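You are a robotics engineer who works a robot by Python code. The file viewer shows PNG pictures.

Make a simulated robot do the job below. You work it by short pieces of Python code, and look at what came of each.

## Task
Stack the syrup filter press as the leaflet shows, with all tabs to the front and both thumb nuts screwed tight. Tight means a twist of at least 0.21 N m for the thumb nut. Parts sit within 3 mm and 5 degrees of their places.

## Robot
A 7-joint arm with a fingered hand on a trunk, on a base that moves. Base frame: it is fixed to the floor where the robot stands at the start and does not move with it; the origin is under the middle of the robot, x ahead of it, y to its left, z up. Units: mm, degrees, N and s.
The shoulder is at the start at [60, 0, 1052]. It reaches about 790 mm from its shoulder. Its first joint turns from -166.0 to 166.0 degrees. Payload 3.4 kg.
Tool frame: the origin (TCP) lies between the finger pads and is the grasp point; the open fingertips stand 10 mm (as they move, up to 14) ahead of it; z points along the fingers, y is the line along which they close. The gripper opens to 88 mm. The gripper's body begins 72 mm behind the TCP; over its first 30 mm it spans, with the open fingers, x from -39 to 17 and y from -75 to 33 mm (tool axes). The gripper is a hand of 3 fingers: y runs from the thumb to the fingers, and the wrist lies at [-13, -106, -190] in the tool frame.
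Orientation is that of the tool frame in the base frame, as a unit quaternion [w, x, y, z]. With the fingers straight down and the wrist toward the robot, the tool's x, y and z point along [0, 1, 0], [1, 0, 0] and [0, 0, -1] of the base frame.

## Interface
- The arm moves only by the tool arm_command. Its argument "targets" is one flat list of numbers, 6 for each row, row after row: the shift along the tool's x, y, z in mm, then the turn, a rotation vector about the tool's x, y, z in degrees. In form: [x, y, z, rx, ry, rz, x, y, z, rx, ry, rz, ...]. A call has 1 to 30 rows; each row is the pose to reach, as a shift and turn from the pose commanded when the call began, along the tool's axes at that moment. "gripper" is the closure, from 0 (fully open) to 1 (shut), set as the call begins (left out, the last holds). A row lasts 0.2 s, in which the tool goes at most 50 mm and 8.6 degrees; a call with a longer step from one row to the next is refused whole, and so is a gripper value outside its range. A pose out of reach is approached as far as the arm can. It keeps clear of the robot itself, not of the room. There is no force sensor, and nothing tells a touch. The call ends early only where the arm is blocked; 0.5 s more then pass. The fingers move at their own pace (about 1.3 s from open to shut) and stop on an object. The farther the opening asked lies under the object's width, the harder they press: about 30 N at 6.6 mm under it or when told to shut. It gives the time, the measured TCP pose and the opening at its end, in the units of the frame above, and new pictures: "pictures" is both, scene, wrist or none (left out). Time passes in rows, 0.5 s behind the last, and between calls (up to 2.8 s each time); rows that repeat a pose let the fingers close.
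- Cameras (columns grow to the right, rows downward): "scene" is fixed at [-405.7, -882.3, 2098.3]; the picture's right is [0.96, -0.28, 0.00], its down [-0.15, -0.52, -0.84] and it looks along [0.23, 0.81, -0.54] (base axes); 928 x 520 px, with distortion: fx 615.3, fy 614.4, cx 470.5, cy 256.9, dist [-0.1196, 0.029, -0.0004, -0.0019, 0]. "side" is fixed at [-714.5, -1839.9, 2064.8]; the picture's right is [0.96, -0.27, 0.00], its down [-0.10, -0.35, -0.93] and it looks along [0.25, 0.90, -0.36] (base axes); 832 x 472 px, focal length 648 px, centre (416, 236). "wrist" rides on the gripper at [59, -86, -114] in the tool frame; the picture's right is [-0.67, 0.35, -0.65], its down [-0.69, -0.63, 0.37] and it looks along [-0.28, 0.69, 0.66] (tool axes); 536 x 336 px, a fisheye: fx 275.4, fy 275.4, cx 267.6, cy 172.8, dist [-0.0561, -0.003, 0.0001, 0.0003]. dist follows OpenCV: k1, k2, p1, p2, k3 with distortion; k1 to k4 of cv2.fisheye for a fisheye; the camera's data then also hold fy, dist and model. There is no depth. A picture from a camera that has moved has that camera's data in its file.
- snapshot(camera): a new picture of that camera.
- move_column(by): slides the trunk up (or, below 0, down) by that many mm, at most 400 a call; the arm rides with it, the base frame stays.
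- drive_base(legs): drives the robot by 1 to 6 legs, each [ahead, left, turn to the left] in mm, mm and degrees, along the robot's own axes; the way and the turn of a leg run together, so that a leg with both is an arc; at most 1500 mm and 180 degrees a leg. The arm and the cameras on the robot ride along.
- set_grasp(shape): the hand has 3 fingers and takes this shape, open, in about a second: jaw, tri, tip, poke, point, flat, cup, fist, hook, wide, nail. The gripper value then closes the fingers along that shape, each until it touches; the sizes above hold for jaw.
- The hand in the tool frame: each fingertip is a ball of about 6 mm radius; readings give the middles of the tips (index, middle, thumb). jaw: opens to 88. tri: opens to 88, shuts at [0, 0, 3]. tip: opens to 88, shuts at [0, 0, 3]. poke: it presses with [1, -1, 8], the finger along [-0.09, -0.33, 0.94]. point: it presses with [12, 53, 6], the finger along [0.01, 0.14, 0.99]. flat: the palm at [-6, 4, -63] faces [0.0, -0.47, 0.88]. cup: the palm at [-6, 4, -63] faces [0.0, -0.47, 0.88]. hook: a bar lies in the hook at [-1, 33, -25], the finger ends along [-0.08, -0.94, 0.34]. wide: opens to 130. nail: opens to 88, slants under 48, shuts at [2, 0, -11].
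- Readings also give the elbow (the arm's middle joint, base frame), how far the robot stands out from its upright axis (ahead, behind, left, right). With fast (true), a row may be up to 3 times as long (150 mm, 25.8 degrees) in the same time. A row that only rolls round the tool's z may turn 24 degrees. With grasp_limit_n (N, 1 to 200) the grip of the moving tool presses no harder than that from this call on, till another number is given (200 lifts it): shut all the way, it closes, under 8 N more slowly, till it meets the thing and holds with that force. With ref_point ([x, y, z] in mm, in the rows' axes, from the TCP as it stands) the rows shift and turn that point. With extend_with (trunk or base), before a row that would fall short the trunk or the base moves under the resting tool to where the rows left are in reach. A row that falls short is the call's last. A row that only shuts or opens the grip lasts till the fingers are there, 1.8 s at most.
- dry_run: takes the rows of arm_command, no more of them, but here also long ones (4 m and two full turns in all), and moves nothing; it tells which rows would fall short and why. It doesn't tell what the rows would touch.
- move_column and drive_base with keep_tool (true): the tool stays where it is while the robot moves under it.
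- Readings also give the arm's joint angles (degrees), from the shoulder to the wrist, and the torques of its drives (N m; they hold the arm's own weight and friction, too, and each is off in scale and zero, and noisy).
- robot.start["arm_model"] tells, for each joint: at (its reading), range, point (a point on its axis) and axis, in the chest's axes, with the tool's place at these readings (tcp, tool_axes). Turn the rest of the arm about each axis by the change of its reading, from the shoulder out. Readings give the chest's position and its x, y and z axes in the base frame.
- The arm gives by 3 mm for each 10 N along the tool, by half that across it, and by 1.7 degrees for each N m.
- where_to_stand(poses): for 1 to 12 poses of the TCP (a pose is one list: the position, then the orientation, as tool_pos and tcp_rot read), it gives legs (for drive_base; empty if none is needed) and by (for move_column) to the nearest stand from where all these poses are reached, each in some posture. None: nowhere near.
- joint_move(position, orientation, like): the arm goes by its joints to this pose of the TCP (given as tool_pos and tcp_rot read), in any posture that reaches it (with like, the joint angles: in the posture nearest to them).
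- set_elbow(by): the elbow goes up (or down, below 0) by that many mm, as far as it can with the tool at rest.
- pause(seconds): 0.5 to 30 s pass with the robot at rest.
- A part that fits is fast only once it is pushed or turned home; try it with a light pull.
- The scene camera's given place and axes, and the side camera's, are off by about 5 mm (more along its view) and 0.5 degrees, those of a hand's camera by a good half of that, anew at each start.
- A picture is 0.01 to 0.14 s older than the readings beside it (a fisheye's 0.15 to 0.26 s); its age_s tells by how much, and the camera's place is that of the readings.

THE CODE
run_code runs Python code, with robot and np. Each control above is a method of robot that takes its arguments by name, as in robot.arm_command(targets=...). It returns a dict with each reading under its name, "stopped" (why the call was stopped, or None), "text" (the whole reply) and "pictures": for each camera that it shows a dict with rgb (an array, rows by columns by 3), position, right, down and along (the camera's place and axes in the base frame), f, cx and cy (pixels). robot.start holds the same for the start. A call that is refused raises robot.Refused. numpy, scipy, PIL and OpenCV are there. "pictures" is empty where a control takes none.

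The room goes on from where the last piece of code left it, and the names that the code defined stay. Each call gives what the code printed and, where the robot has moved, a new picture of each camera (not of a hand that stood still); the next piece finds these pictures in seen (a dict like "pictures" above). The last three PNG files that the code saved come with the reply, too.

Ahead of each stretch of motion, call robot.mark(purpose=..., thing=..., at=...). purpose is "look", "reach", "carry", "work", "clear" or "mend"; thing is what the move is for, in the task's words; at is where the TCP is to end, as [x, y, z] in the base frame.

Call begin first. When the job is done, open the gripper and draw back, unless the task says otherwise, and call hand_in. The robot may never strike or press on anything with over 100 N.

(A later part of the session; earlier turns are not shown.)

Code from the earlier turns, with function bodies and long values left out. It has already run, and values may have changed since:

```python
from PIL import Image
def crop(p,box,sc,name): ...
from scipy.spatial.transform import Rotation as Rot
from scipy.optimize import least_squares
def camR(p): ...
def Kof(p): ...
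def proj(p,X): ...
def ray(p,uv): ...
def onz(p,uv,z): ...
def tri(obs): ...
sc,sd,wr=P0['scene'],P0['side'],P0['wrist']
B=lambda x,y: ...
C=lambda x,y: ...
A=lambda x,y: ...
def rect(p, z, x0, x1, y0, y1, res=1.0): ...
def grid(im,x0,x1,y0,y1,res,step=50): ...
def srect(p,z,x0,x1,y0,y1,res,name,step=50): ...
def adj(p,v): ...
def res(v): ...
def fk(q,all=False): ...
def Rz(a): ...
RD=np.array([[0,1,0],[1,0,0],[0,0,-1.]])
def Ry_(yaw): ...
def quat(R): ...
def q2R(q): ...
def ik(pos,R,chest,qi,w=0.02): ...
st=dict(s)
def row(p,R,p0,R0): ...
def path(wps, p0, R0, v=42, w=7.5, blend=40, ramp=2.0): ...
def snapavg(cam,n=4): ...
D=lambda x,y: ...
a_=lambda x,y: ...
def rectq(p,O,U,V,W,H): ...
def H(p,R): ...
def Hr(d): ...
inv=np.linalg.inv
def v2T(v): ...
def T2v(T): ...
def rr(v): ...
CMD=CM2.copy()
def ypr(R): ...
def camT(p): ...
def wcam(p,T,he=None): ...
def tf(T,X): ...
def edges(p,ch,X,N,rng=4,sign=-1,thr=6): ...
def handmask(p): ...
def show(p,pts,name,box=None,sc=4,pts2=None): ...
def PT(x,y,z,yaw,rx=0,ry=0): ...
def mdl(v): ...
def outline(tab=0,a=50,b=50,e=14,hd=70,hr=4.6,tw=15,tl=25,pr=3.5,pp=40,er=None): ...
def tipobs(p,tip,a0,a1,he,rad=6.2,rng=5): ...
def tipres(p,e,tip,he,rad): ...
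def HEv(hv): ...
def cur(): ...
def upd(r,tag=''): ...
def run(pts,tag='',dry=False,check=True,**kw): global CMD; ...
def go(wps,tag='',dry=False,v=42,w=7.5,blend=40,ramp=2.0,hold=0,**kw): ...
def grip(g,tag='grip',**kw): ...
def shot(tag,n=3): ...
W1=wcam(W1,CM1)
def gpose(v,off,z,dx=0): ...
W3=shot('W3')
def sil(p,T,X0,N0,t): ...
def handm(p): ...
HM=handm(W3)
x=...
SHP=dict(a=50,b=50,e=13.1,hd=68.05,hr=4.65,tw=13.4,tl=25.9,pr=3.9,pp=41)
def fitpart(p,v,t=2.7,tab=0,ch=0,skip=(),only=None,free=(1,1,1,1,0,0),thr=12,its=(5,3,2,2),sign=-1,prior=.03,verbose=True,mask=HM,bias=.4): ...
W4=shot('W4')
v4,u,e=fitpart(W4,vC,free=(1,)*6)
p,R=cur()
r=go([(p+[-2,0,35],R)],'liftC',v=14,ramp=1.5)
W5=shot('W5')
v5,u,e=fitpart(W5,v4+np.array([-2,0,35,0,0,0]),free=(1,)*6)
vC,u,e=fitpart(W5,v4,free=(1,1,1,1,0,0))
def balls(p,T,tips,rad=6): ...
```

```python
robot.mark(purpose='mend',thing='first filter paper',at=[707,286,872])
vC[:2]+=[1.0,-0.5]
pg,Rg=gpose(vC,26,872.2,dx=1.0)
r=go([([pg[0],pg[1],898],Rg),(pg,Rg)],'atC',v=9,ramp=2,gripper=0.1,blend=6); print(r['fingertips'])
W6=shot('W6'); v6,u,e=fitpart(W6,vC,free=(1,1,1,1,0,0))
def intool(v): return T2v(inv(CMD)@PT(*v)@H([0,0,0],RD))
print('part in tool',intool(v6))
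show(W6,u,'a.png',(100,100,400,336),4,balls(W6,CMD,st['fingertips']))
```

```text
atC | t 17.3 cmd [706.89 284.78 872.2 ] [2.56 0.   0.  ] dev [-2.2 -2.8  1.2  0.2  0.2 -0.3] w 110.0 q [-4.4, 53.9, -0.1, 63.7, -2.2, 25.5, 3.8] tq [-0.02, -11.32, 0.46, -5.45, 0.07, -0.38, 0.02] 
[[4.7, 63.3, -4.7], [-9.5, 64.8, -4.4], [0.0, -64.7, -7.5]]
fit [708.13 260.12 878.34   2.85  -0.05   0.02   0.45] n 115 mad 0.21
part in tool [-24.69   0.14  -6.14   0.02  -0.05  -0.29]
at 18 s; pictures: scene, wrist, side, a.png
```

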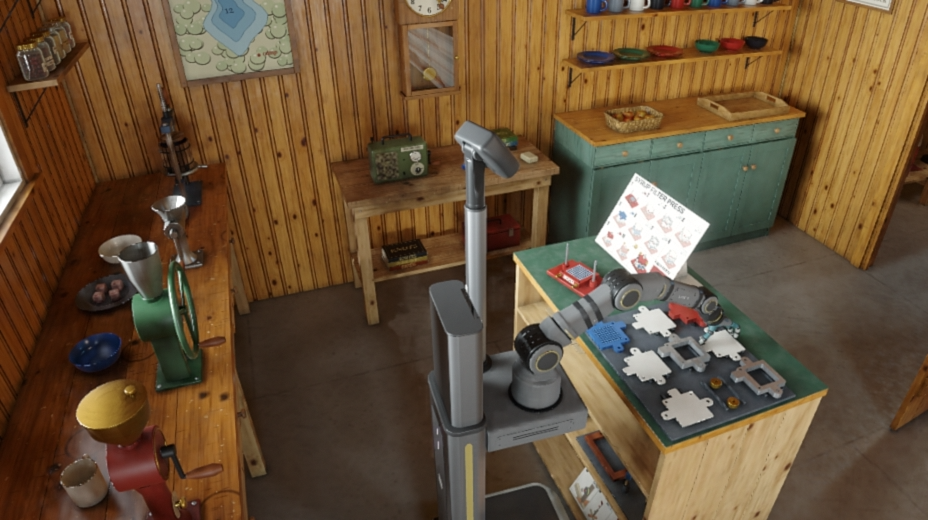

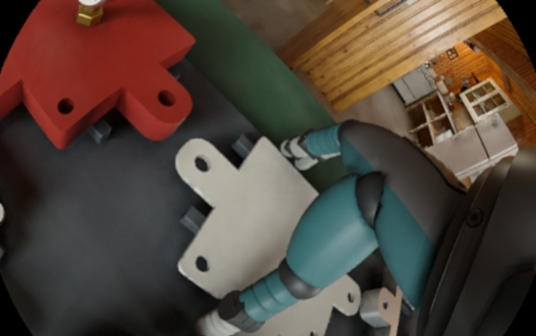

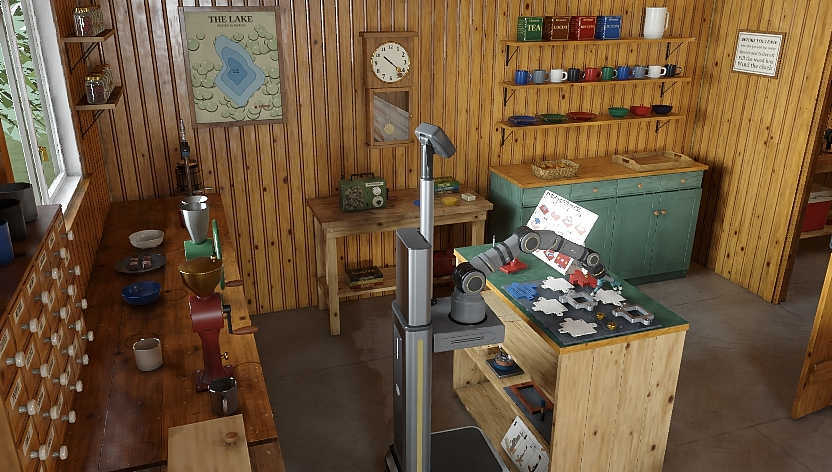

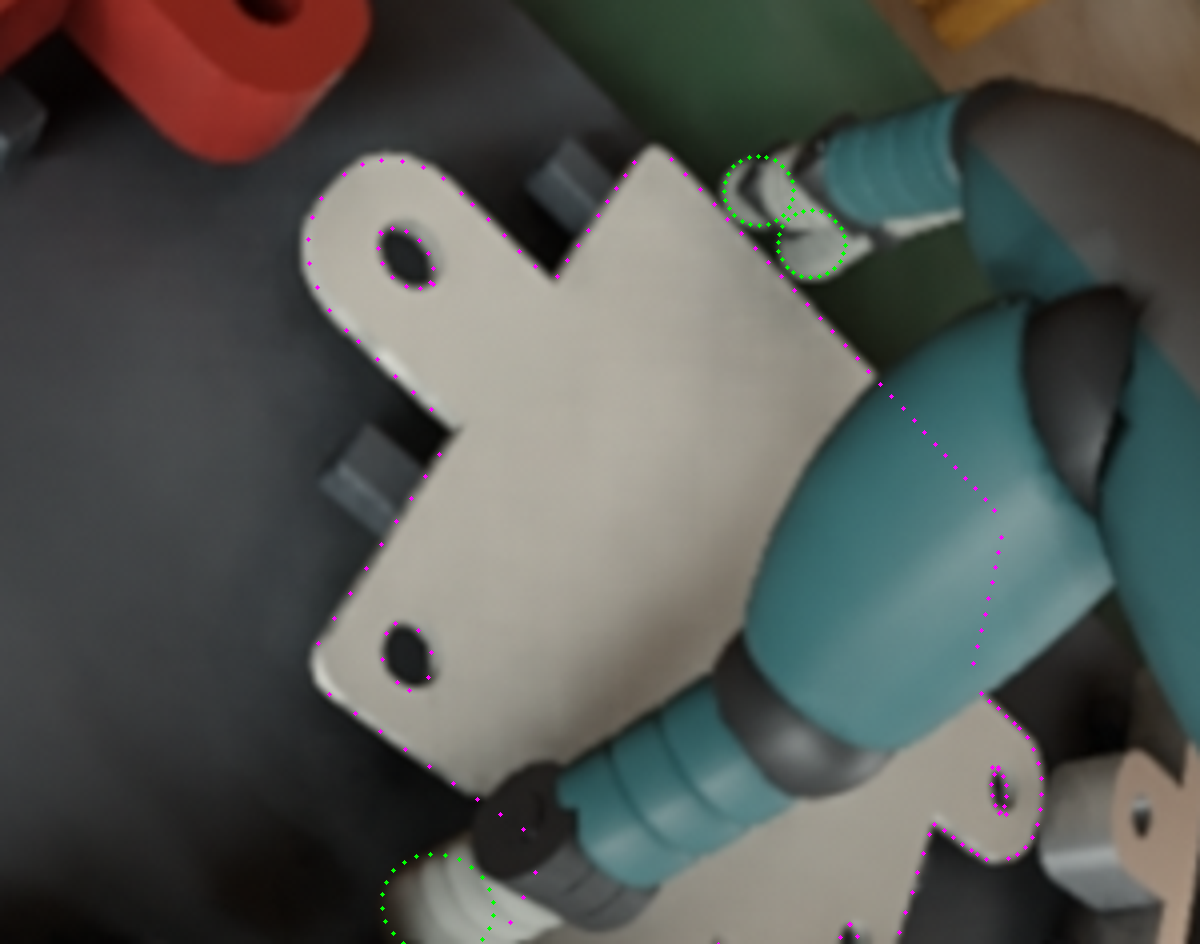

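```python
ims=[np.array(Image.fromarray(p['rgb']).crop((250,110,360,210)).resize((440,400),Image.BICUBIC)) for p in (wr,W1,W3,W4,W5,W6)]
Image.fromarray(np.vstack([np.hstack(ims[:3]),np.hstack(ims[3:])])).save('a.png')
ims=[np.array(Image.fromarray(p['rgb']).crop((185,236,295,336)).resize((440,400),Image.BICUBIC)) for p in (wr,W1,W3,W4,W5,W6)]
Image.fromarray(np.vstack([np.hstack(ims[:3]),np.hstack(ims[3:])])).save('b.png')
crop(seen['side'],(560,240,660,320),10,'c.png')
print(st['text'])
```

```text
clock: 17.3
tool_pos: [704.7, 282.0, 873.4]
tcp_rot: [-0.002, 0.693, 0.721, 0.0]
grip_width: 110.0
shape: wide
fingertips: [[4.7, 63.3, -4.7], [-9.5, 64.8, -4.4], [0.0, -64.7, -7.5]]
joint angles: [-4.4, 53.9, -0.1, 63.7, -2.2, 25.5, 3.8]
joint torques: [-0.02, -11.32, 0.46, -5.45, 0.07, -0.38, 0.02]
elbow: [308.8, 243.4, 1178.1]
joints allow a turn about the tool's z of: [50.0, -50.0]
trunk travel left (down, up): [-525.0, 65.0]
robot x, y, heading: [16.9, 224.2, -0.1]
stands out: [762.0, 248.0, 269.0, 268.0]
chest position: [20.0, 225.7, 1051.4]
chest axes: [[1.0, -0.002, -0.0002], [0.002, 1.0, -0.0006], [0.0002, 0.0006, 1.0]]
at 18 s; pictures: a.png, b.png, c.png
```

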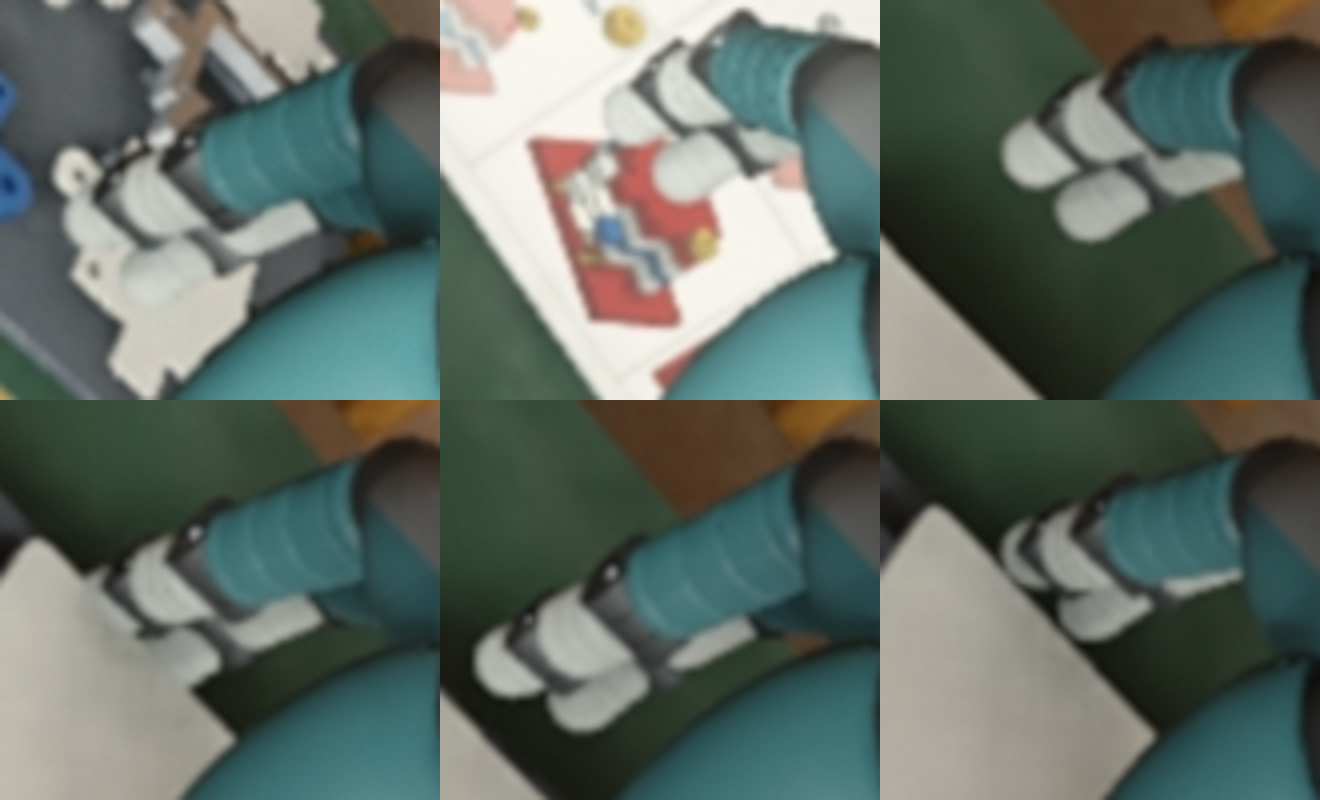

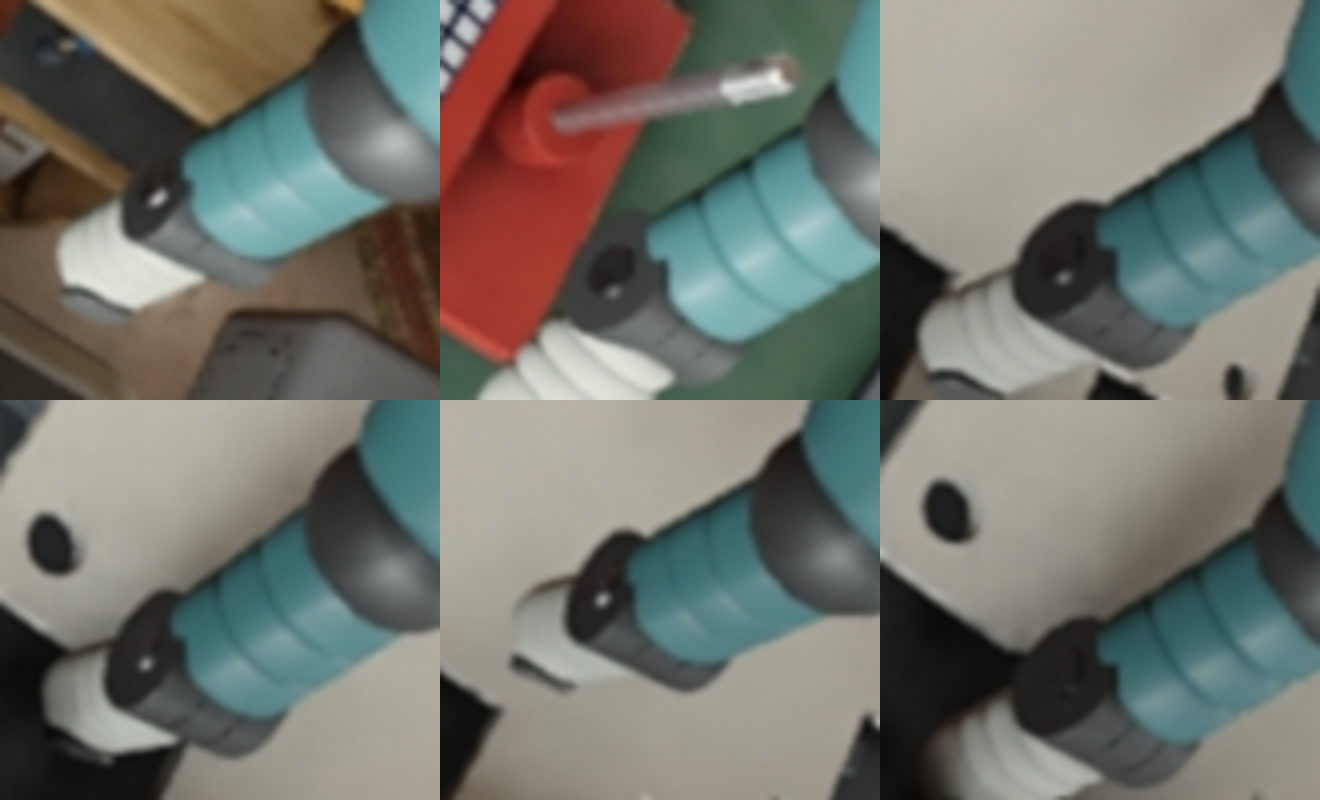

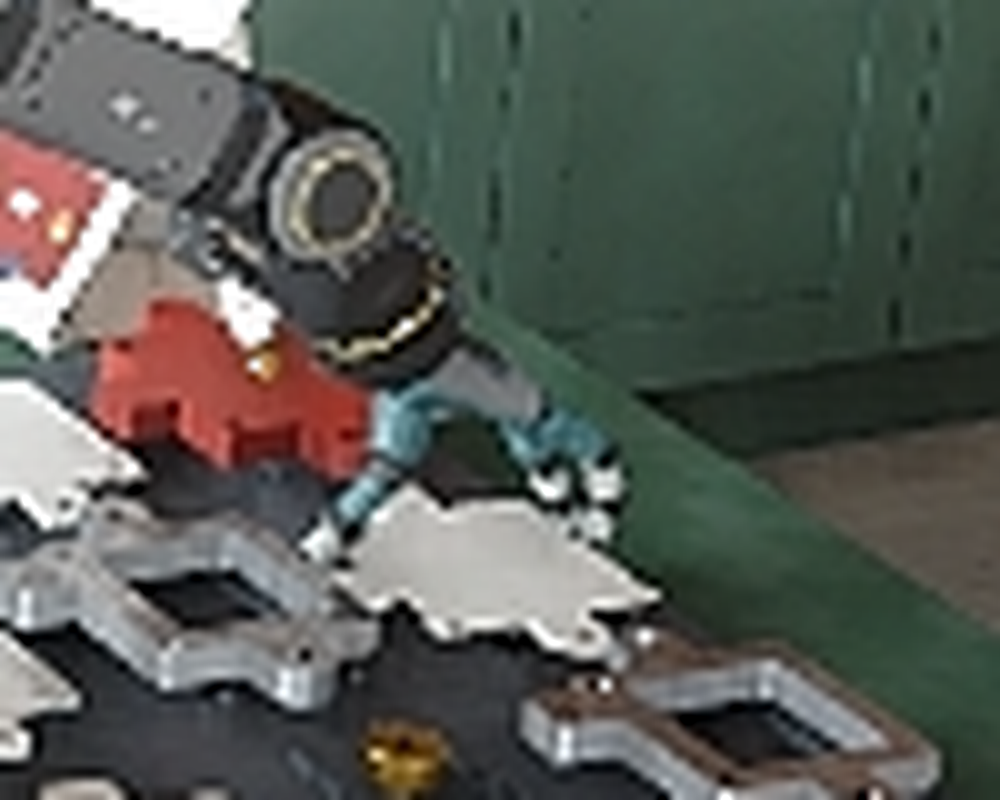

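```python
r=grip(0.35,grasp_limit_n=6)
W7=shot('W7'); v7,u,e=fitpart(W7,v6,free=(1,)*6)
print('part in tool',intool(v7))
show(W7,u,'a.png',(100,100,400,336),4,balls(W7,CMD,st['fingertips']))
```

```text
grip | t 20.8 cmd [706.89 284.78 872.2 ] [2.56 0.   0.  ] dev [-2.6 -2.4  3.4  0.2 -0.2 -0.3] w 98.9 q [-4.4, 53.7, -0.1, 63.9, -2.2, 25.2, 3.8] tq [0.06, -9.75, 0.28, -3.97, 0.04, 0.1, -0.01] 
[[4.8, 52.0, 0.8], [-9.3, 54.6, -0.1], [0.4, -58.1, -2.8]]
fit [704.79 259.08 877.04   5.01  -0.     0.17   0.41] n 121 mad 0.16
part in tool [-25.58  -3.24  -4.84   0.17  -0.    -2.45]
at 21 s; pictures: scene, wrist, side, a.png
```

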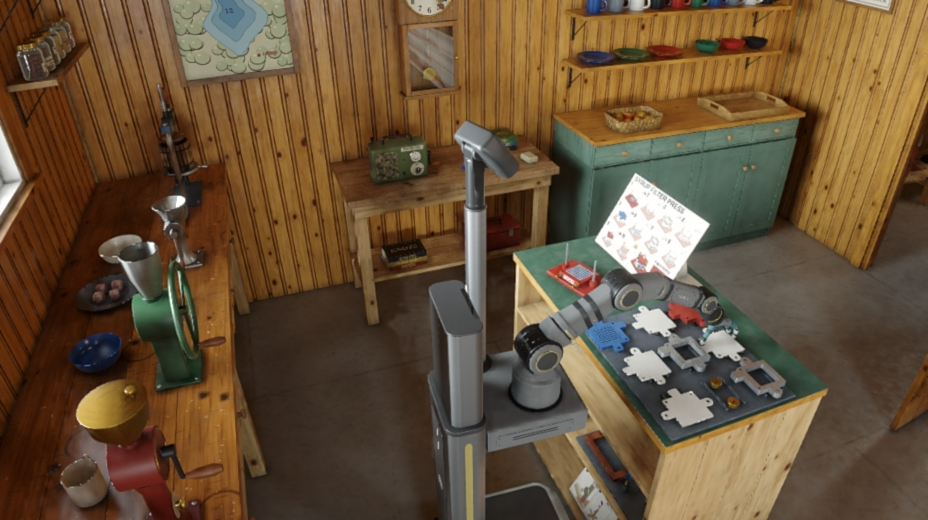

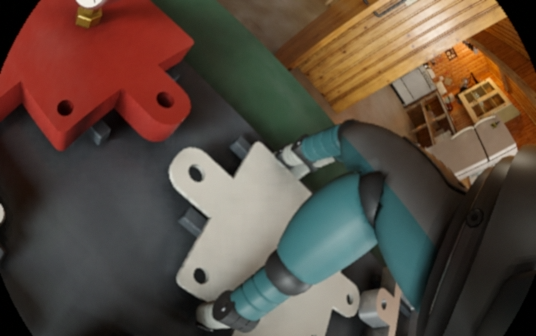

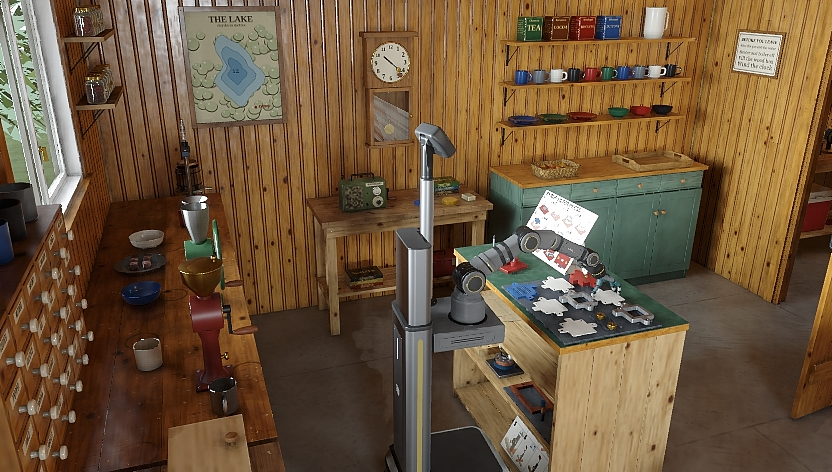

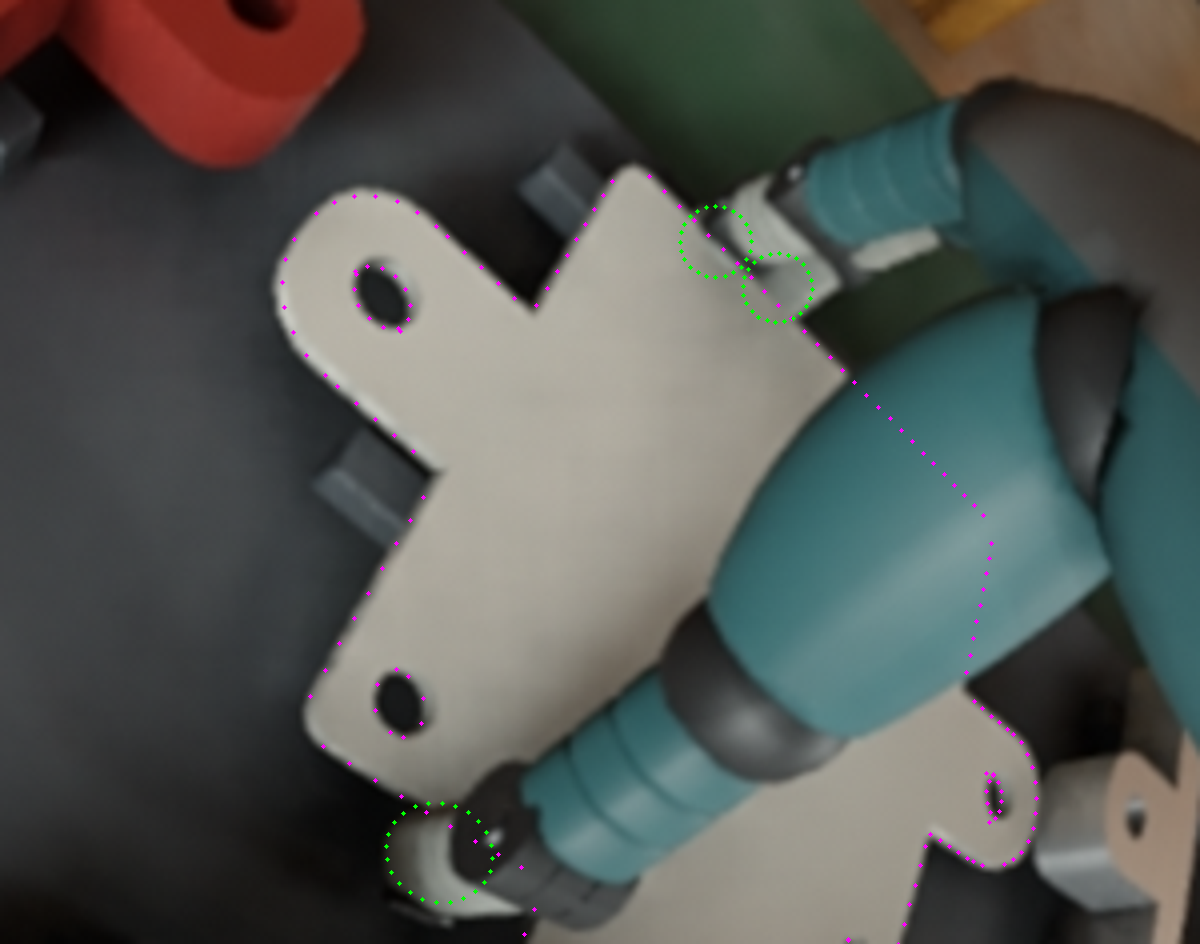

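```python
robot.mark(purpose='carry',thing='first filter paper',at=[423,744,905])
p,R=cur()
r=go([(p+[0,0,14],R)],'liftC',v=6,ramp=1.5); print(r['fingertips'])
W8=shot('W8'); v8,u,e=fitpart(W8,v7+np.array([0,0,12,0,0,0]),free=(1,)*6,its=(8,5,3,2,2))
print('part in tool',intool(v8))
show(W8,u,'a.png',(100,100,400,336),4,balls(W8,CMD,st['fingertips']))
```

```text
liftC | t 22.2 cmd [706.89 284.78 886.2 ] [2.56 0.   0.  ] dev [-0.6 -1.1  2.6  0.2 -0.1 -0.3] w 92.2 q [-4.5, 52.6, 0.0, 63.3, -2.2, 27.0, 3.8] tq [-0.21, -10.0, 0.38, -4.74, 0.07, -0.12, -0.01] 
[[4.9, 40.8, 3.9], [-9.4, 50.4, 2.5], [-0.4, -51.6, -1.4]]
fit [709.54 259.05 883.06   4.51  -0.     7.6    0.42] n 119 mad 0.15
part in tool [-25.82   1.5    3.14   7.6   -0.13  -1.94]
at 22 s; pictures: scene, wrist, side, a.png
```

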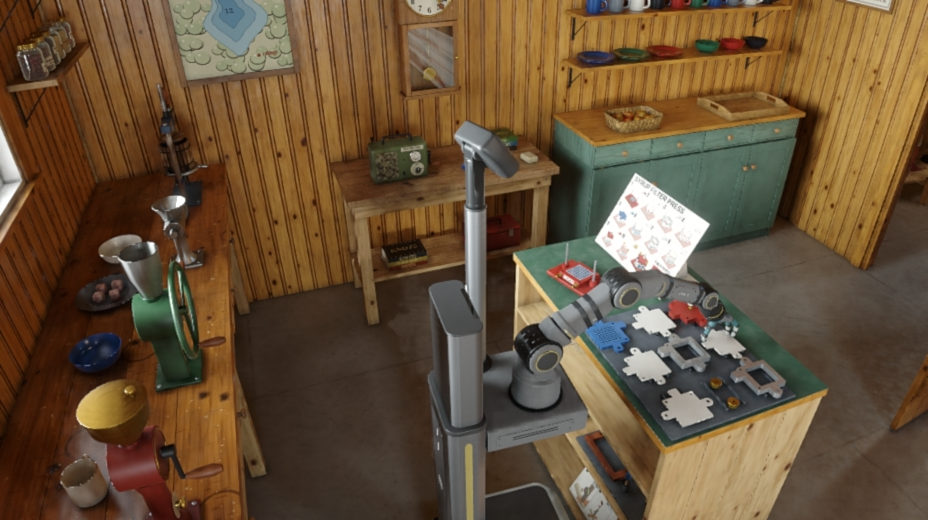

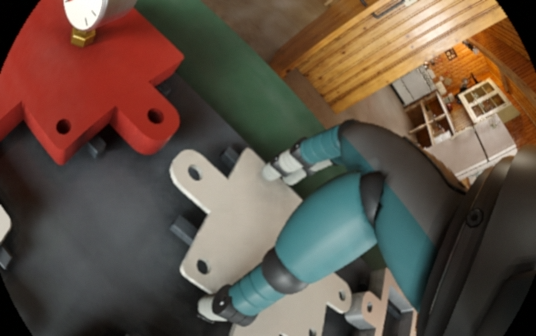

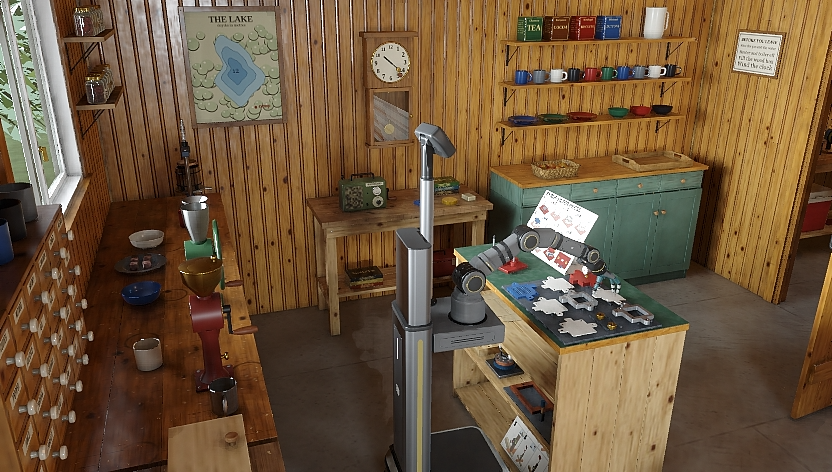

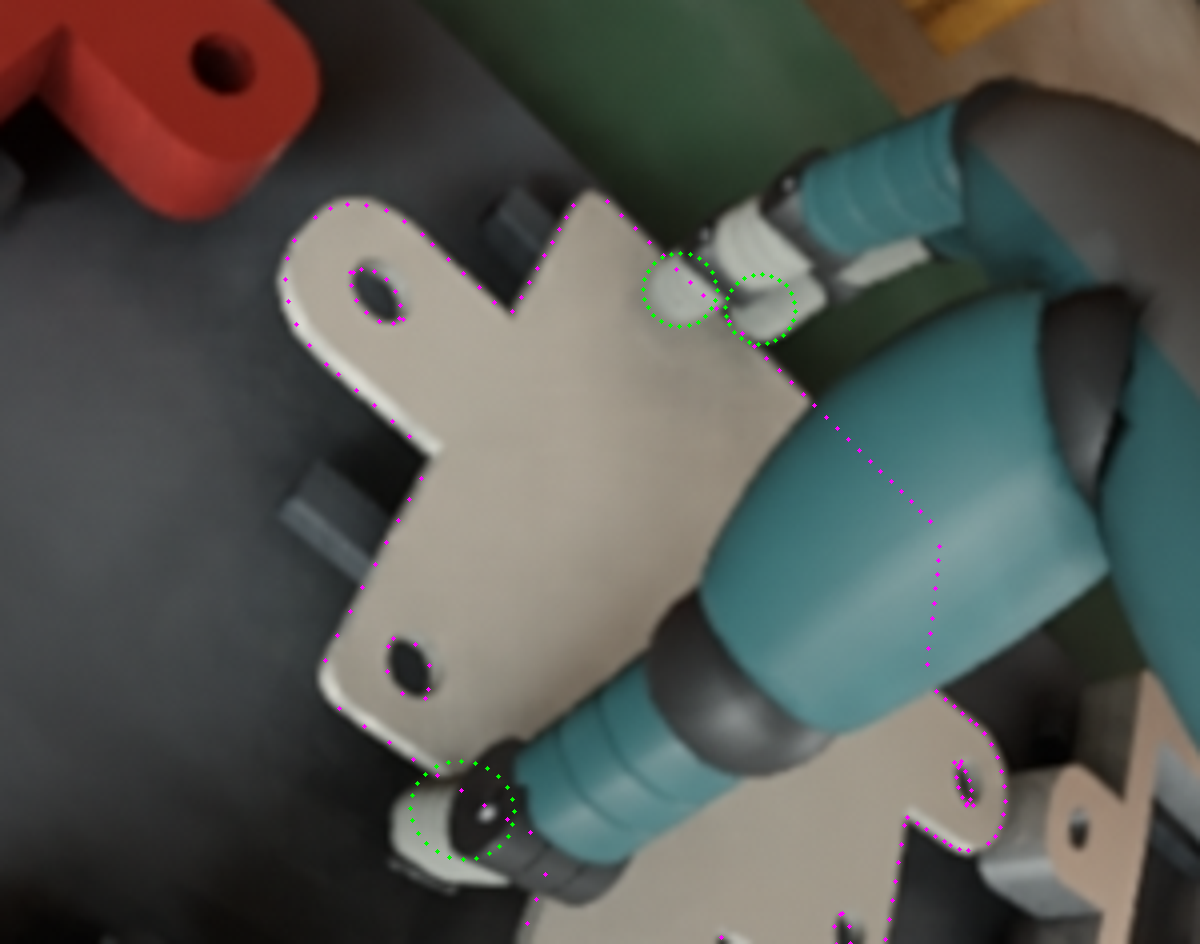

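```python
robot.mark(purpose='mend',thing='first filter paper',at=[706,285,882])
Tp=PT(*v8); piv=tf(Tp,[32,0,-2.7])[0]; ax=Tp[:3,1]
def rotabout(T,piv,ax,ang):
    R=Rot.from_rotvec(np.radians(ang)*np.array(ax)).as_matrix(); return piv+R@(T[:3,3]-piv),R@T[:3,:3]
r=go([rotabout(CMD,piv,ax,-7)],'laydown',w=2.5,ramp=1.5)
r=grip(0.08,grasp_limit_n=200)
W9=shot('W9'); v9,u,e=fitpart(W9,[708,259,878,4.5,0,0],free=(1,)*6,its=(8,5,3,2,2))
show(W9,u,'a.png',(100,100,400,336),4,balls(W9,CMD,st['fingertips']))
def tabpose(v,z,dx=-64.5,tab=0): T=PT(*v[:4]); q=tf(T,[dx,tab,0])[0]; return np.array([q[0],q[1],z]),Ry_(v[3]-90)
PP={'A':[564,426,877,5],'B':[437,250,877,5],'C':[708,259,877,4],'D':[456,62,877,-88],'P':[430,718,1010,17],'Pl':[430,718,900,17]}
for yb in (230,340,400):
    print(yb)
    for k,v in PP.items():
        p,R=tabpose(v,v[2]); w=p+R@np.array([-13,-106,-190]); az=np.degrees(np.arctan2(w[1]-yb,w[0]-78))
        dy=(v[3]-90-az+180)%360-180
        q,e=ik(p,R,np.array([17,yb,1052.]),np.array([-az,40,0,80,dy*.5,50,-dy*.8]))
        print(k,np.round(q),round(e,1),np.round(np.linalg.norm(w-[78,yb,1052])))
```

```text
laydown | t 23.9 cmd [705.9  284.7  882.23] [ 2.55 -7.    0.24] dev [-1.8 -2.3  2.9  0.1 -0.1 -0.3] w 74.9 q [-4.9, 48.7, -0.8, 73.9, -2.5, 13.4, 4.5] tq [-0.14, -8.81, 0.16, -4.67, 0.01, -0.13, -0.01] 
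grip | t 24.8 cmd [705.9  284.7  882.23] [ 2.55 -7.    0.24] dev [-0.1 -2.1  2.   0.1  0.  -0.3] w 119.5 q [-4.9, 48.9, -0.9, 73.6, -2.5, 13.5, 4.6] tq [-0.18, -10.69, 0.04, -5.71, 0.05, -0.41, 0.03] 
[[5.4, 64.7, -7.8], [-8.8, 65.1, -6.5], [-0.2, -66.4, -8.0]]
fit [705.75 257.58 873.55   2.    -1.46   5.34   0.86] n 30 mad 0.25
230
A [-36.  48.   0.  74. -32.  81. 133.] 0.0 497.0
B [-27.  12.  -4. 132. -42.  57. 139.] 0.0 298.0
C [-13.  67.  -0.  39. -37.  83. 107.] 0.0 561.0
D [ 14.  46.   5.  78. -10.  93. 172.] 0.0 489.0
P [-72.  67. -31.  19.  -1. 115. 126.] 51.9 636.0
Pl [-65.  79.  15.  14. -40. 112. 136.] 37.0 619.0
340
A [-28.  36.  -4.  94. -35.  68. 128.] 0.0 440.0
B [ -6.   8.  -4. 138. -55.  47. 130.] 0.0 273.0
C [ -4.  61.  -4.  50. -36.  71. 101.] 0.0 546.0
D [ 28.  54.  11.  65. -22.  98. 163.] 0.0 520.0
P [-59.  45.   5.  54. -29. 108. 134.] 0.0 540.0
Pl [-59.  51.   5.  64. -29.  94. 141.] 0.0 521.0
400
A [-23.  33.  -6. 100. -38.  62. 125.] 0.0 419.0
B [  6.   9.  -5. 137. -61.  41. 124.] 0.0 278.0
C [  2.  61.  -5.  50. -35.  67.  95.] 0.0 547.0
D [ 34.  61.  12.  51. -27. 102. 156.] 0.0 546.0
P [-58.  31.   0.  77. -27.  98. 134.] 0.0 490.0
Pl [-57.  39.   1.  84. -28.  84. 141.] 0.0 469.0
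at 25 s; pictures: scene, wrist, side, a.png
```

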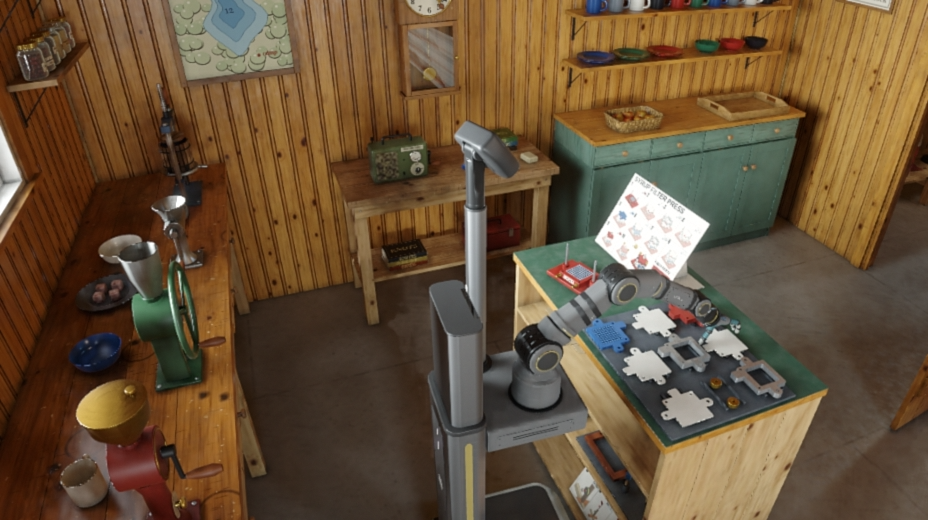

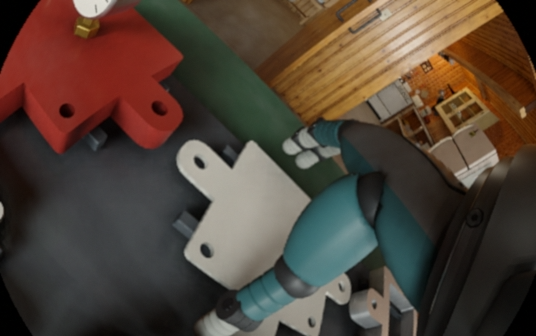

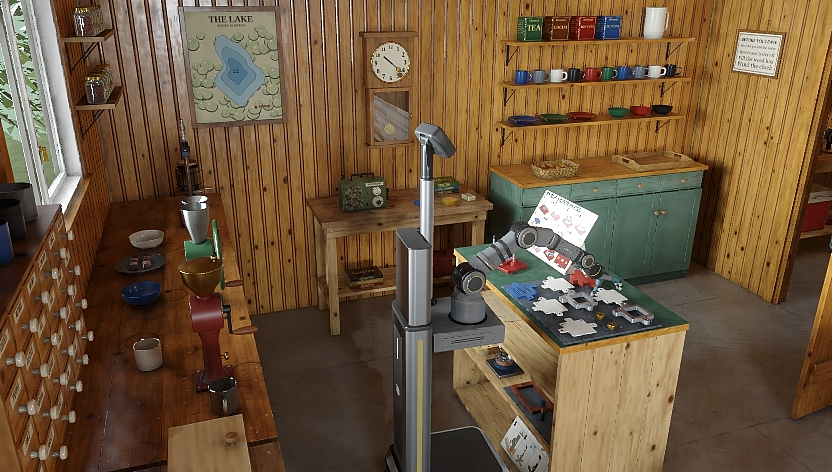

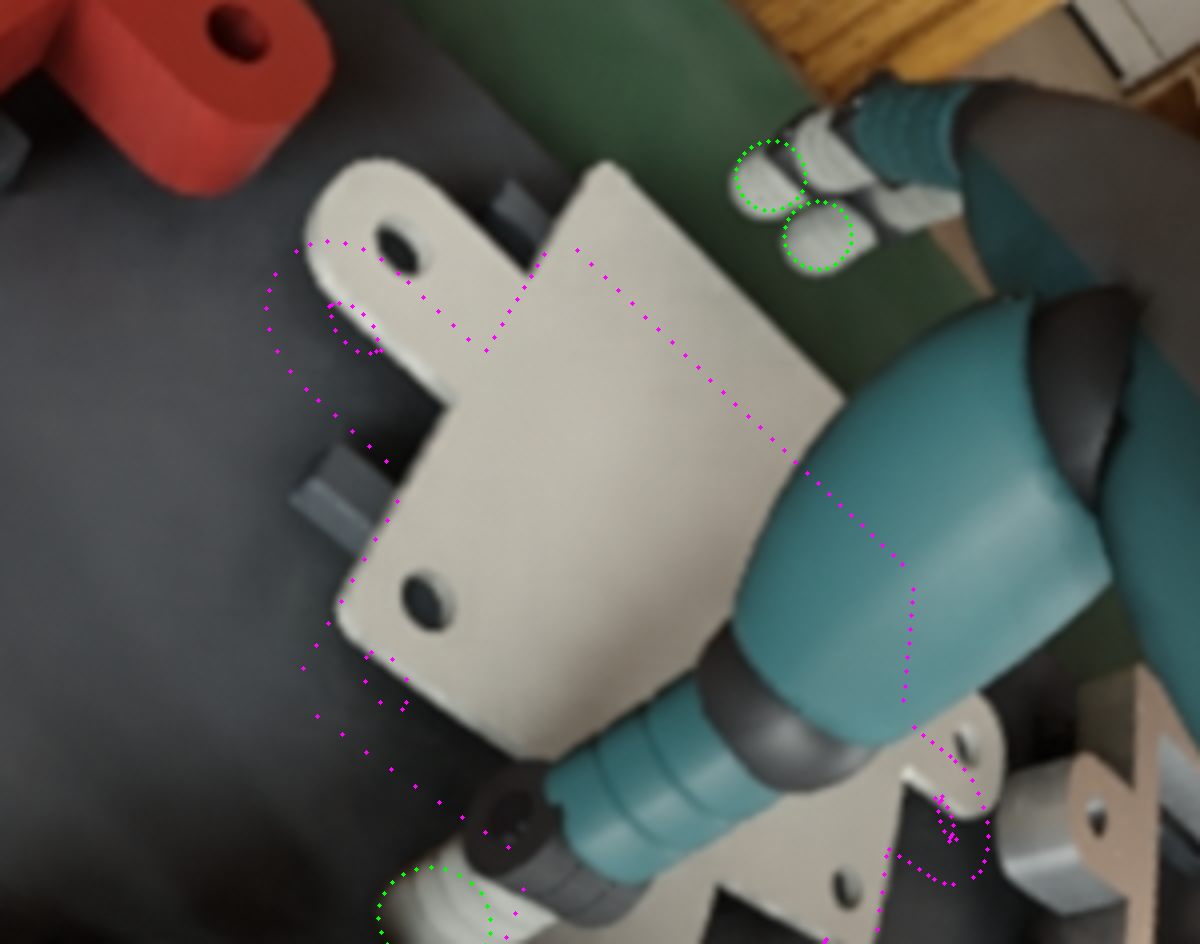

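```python
def initpart(p,feats,z,yaw=0):
    # feats: list of (part xy, pixel)
    def f(x): return np.concatenate([proj(p,tf(PT(x[0],x[1],z,x[2]),[*a,0]))[0]-np.array(u) for a,u in feats])
    c=onz(p,[u for a,u in feats],z).mean(0); o=least_squares(f,[c[0],c[1],yaw]); return np.array([o.x[0],o.x[1],z,o.x[2],0,0])
v9=initpart(W9,[((0,68),(199.5,162)),((-41,41),(206.5,250)),((0,-68),(341,286))],878)
v9,u,e=fitpart(W9,v9,free=(1,)*6)
show(W9,u,'a.png',(100,100,400,336),4)
# press from W1: ports, grid corners, rod feet and tips
E_=lambda x,y:(40+(x+.5)/5-.5,110+(y+.5)/5-.5)
F={'pL':E_(352,580),'pR':E_(686,860),'gBL':E_(598,318),'gBR':E_(851,555),'gFL':E_(396,565),'gFR':E_(688,813),'fL':E_(376,340),'fR':E_(878,781),'tL':E_(506,106),'tR':E_(1155,716),'cFL':E_(293,582),'cFR':E_(697,916),'cBR':E_(912,560)}
def pm(x):
    g,zf,zt=x[4:7]
    return {'pL':(-41,41,0),'pR':(-41,-41,0),'gBL':(g,g,0),'gBR':(g,-g,0),'gFL':(-g,g,0),'gFR':(-g,-g,0),'fL':(0,68,zf),'fR':(0,-68,zf),'tL':(0,68,zt),'tR':(0,-68,zt),'cFL':(-49.3,49.3,0),'cFR':(-49.3,-49.3,0),'cBR':(49.3,-49.3,0)}
def f(x): m=pm(x); return np.concatenate([proj(W1,tf(PT(*x[:4]),m[k]))[0]-F[k] for k in F])
o=least_squares(f,[430,718,900,17,34,0,88]); print(o.x,dict(zip(F,np.round(o.fun.reshape(-1,2),1).tolist())))
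PR=o.x.copy()
srect(W1,PR[2],330,560,590,860,0.25,'b.png',step=20)
```

```text
fit [717.05 260.67 878.67   3.84   0.15  -0.04   0.42] n 135 mad 0.16
[436.64 724.16 896.73  20.14  35.64  -4.32  85.55] {'pL': [0.3, -0.8], 'pR': [0.3, -0.3], 'gBL': [0.5, 1.5], 'gBR': [-0.9, -0.1], 'gFL': [-1.0, 2.1], 'gFR': [-1.8, 1.5], 'fL': [0.6, -0.9], 'fR': [-1.1, -0.7], 'tL': [0.0, 0.4], 'tR': [0.4, 0.3], 'cFL': [0.4, -1.0], 'cFR': [0.8, 0.1], 'cBR': [1.6, -2.2]}
at 25 s; pictures: a.png, b.png
```

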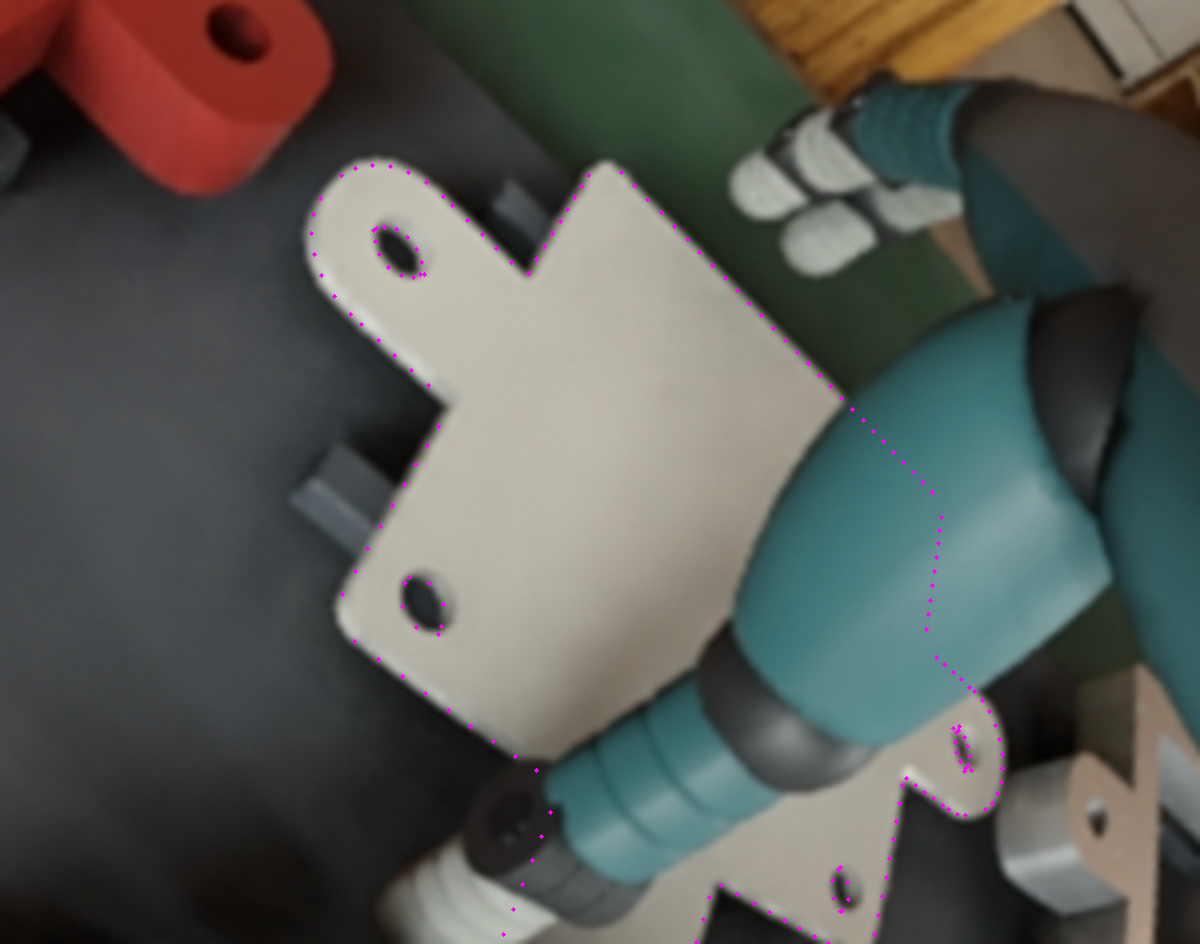

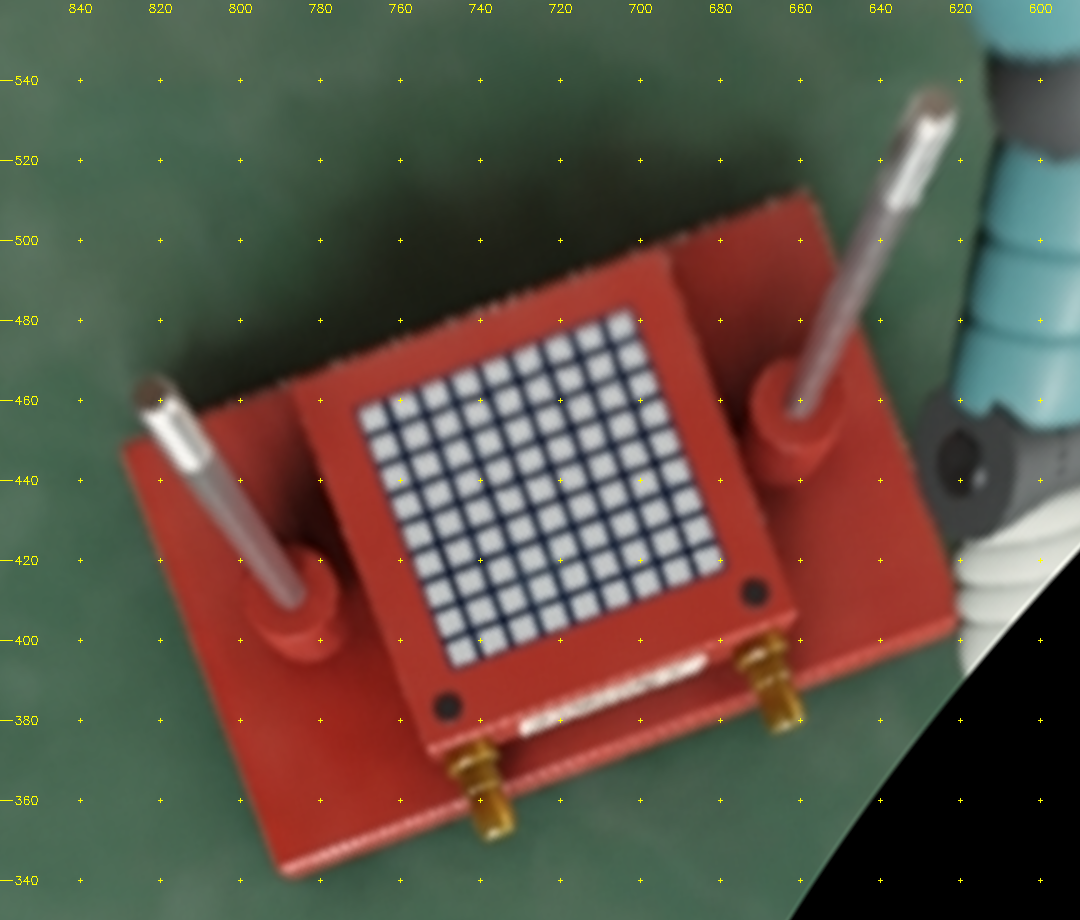

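```python
vC=v9.copy(); vC[4:]=0
pg,Rg=tabpose(vC,876.5,dx=-63)
robot.mark(purpose='mend',thing='first filter paper',at=[float(x) for x in pg])
p,R=cur()
r=go([(p+[0,0,25],Ry_(2.5)),([665,262,945],Ry_(-40))],'up',blend=15)
r=robot.set_grasp(shape='jaw'); upd(r,'jaw')
def reanchor(n=1):
    global CMD
    M=Hr(st); CMD=M.copy()
r=robot.drive_base(legs=[[0,155,0]],keep_tool=True); upd(r,'drive'); print(r['text'])
```

```text
up | t 27.1 cmd [665. 262. 945.] [-40.   0.   0.] dev [-1.4  0.3  2.1  0.1 -0.3 -0.4] w 119.8 q [-30.0, 46.3, -31.8, 69.5, -8.2, 44.4, 56.8] tq [-0.45, -9.62, -3.09, -5.62, -0.28, -0.18, 0.06] 
jaw | t 28.0 cmd [665. 262. 945.] [-40.   0.   0.] dev [-1.4  0.6  2.   0.1 -0.3 -0.2] w 87.3 q [-30.0, 46.4, -31.8, 69.4, -8.3, 44.5, 56.7] tq [0.04, -10.16, -2.7, -5.19, -0.24, -0.21, 0.06] 
drive | t 31.5 cmd [665. 262. 945.] [-40.   0.   0.] dev [-1.8 -2.7  0.7  0.1 -0.3 -0.2] w 81.1 q [-9.5, 44.0, -26.4, 71.5, -3.6, 36.0, 37.5] tq [0.05, -9.56, -1.91, -5.78, -0.02, -0.3, 0.01] 
clock: 31.5
tool_pos: [663.2, 259.3, 945.7]
tcp_rot: [0.0, 0.907, 0.421, 0.003]
grip_width: 81.1
shape: jaw
fingertips: [[5.3, 47.3, 3.0], [-9.3, 49.7, 3.2], [1.4, -50.2, 1.3]]
joint angles: [-9.5, 44.0, -26.4, 71.5, -3.6, 36.0, 37.5]
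joint torques: [0.05, -9.56, -1.91, -5.78, -0.02, -0.3, 0.01]
elbow: [283.6, 396.3, 1220.0]
trunk travel left (down, up): [-525.0, 65.0]
robot x, y, heading: [21.9, 378.7, -0.1]
stands out: [693.0, 248.0, 259.0, 252.0]
chest position: [20.5, 377.6, 1052.7]
chest axes: [[1.0, -0.002, -0.0001], [0.002, 1.0, -0.0005], [0.0001, 0.0005, 1.0]]
at 32 s; pictures: scene, wrist, side
```

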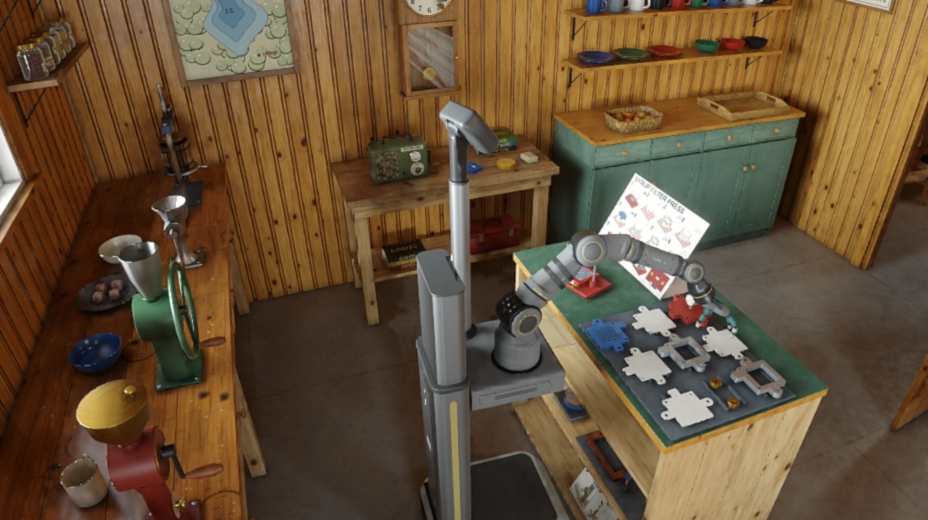

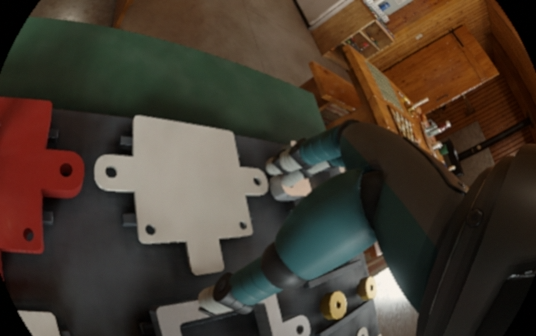

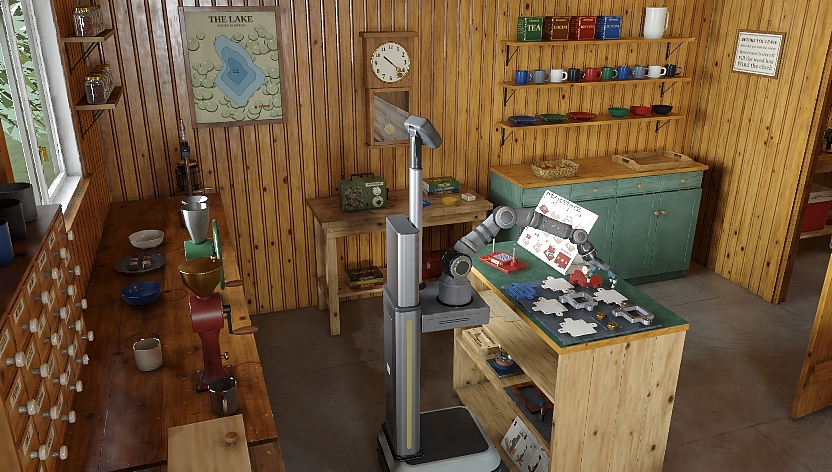

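```python
W10=shot('W10'); v10,u,e=fitpart(W10,vC,its=(8,5,3,2,2))
pg,Rg=tabpose(v10,898,dx=-63)
r=go([(pg,Rg)],'preTab',gripper=0.52); print(r['fingertips'])
W11=shot('W11'); v11,u,e=fitpart(W11,v10,its=(8,5,3,2,2))
print(T2v(inv(CMD)@PT(*v11)@H([0,0,0],Ry_(-90))))
show(W11,u,'a.png',(0,0,400,336),3,balls(W11,CMD,st['fingertips']))
```

```text
fit [717.25 262.31 878.34   3.76   0.     0.     0.33] n 193 mad 0.18
preTab | t 36.1 cmd [654.39 258.18 898.  ] [-86.24   0.     0.  ] dev [-2.1 -1.9 -1.2  0.1 -0.6 -0.2] w 41.6 q [-14.0, 66.6, -40.0, 45.9, -0.4, 68.3, 83.9] tq [0.08, -10.8, -3.7, -4.62, -0.38, -0.02, 0.05] 
[[5.3, 27.3, 3.3], [-9.2, 27.8, 3.3], [-0.4, -27.3, 2.3]]
fit [718.03 261.63 879.37   3.02   0.     0.     0.16] n 190 mad 0.12
[63.74  0.73 18.63  0.    0.    0.74]
at 36 s; pictures: scene, wrist, side, a.png
```

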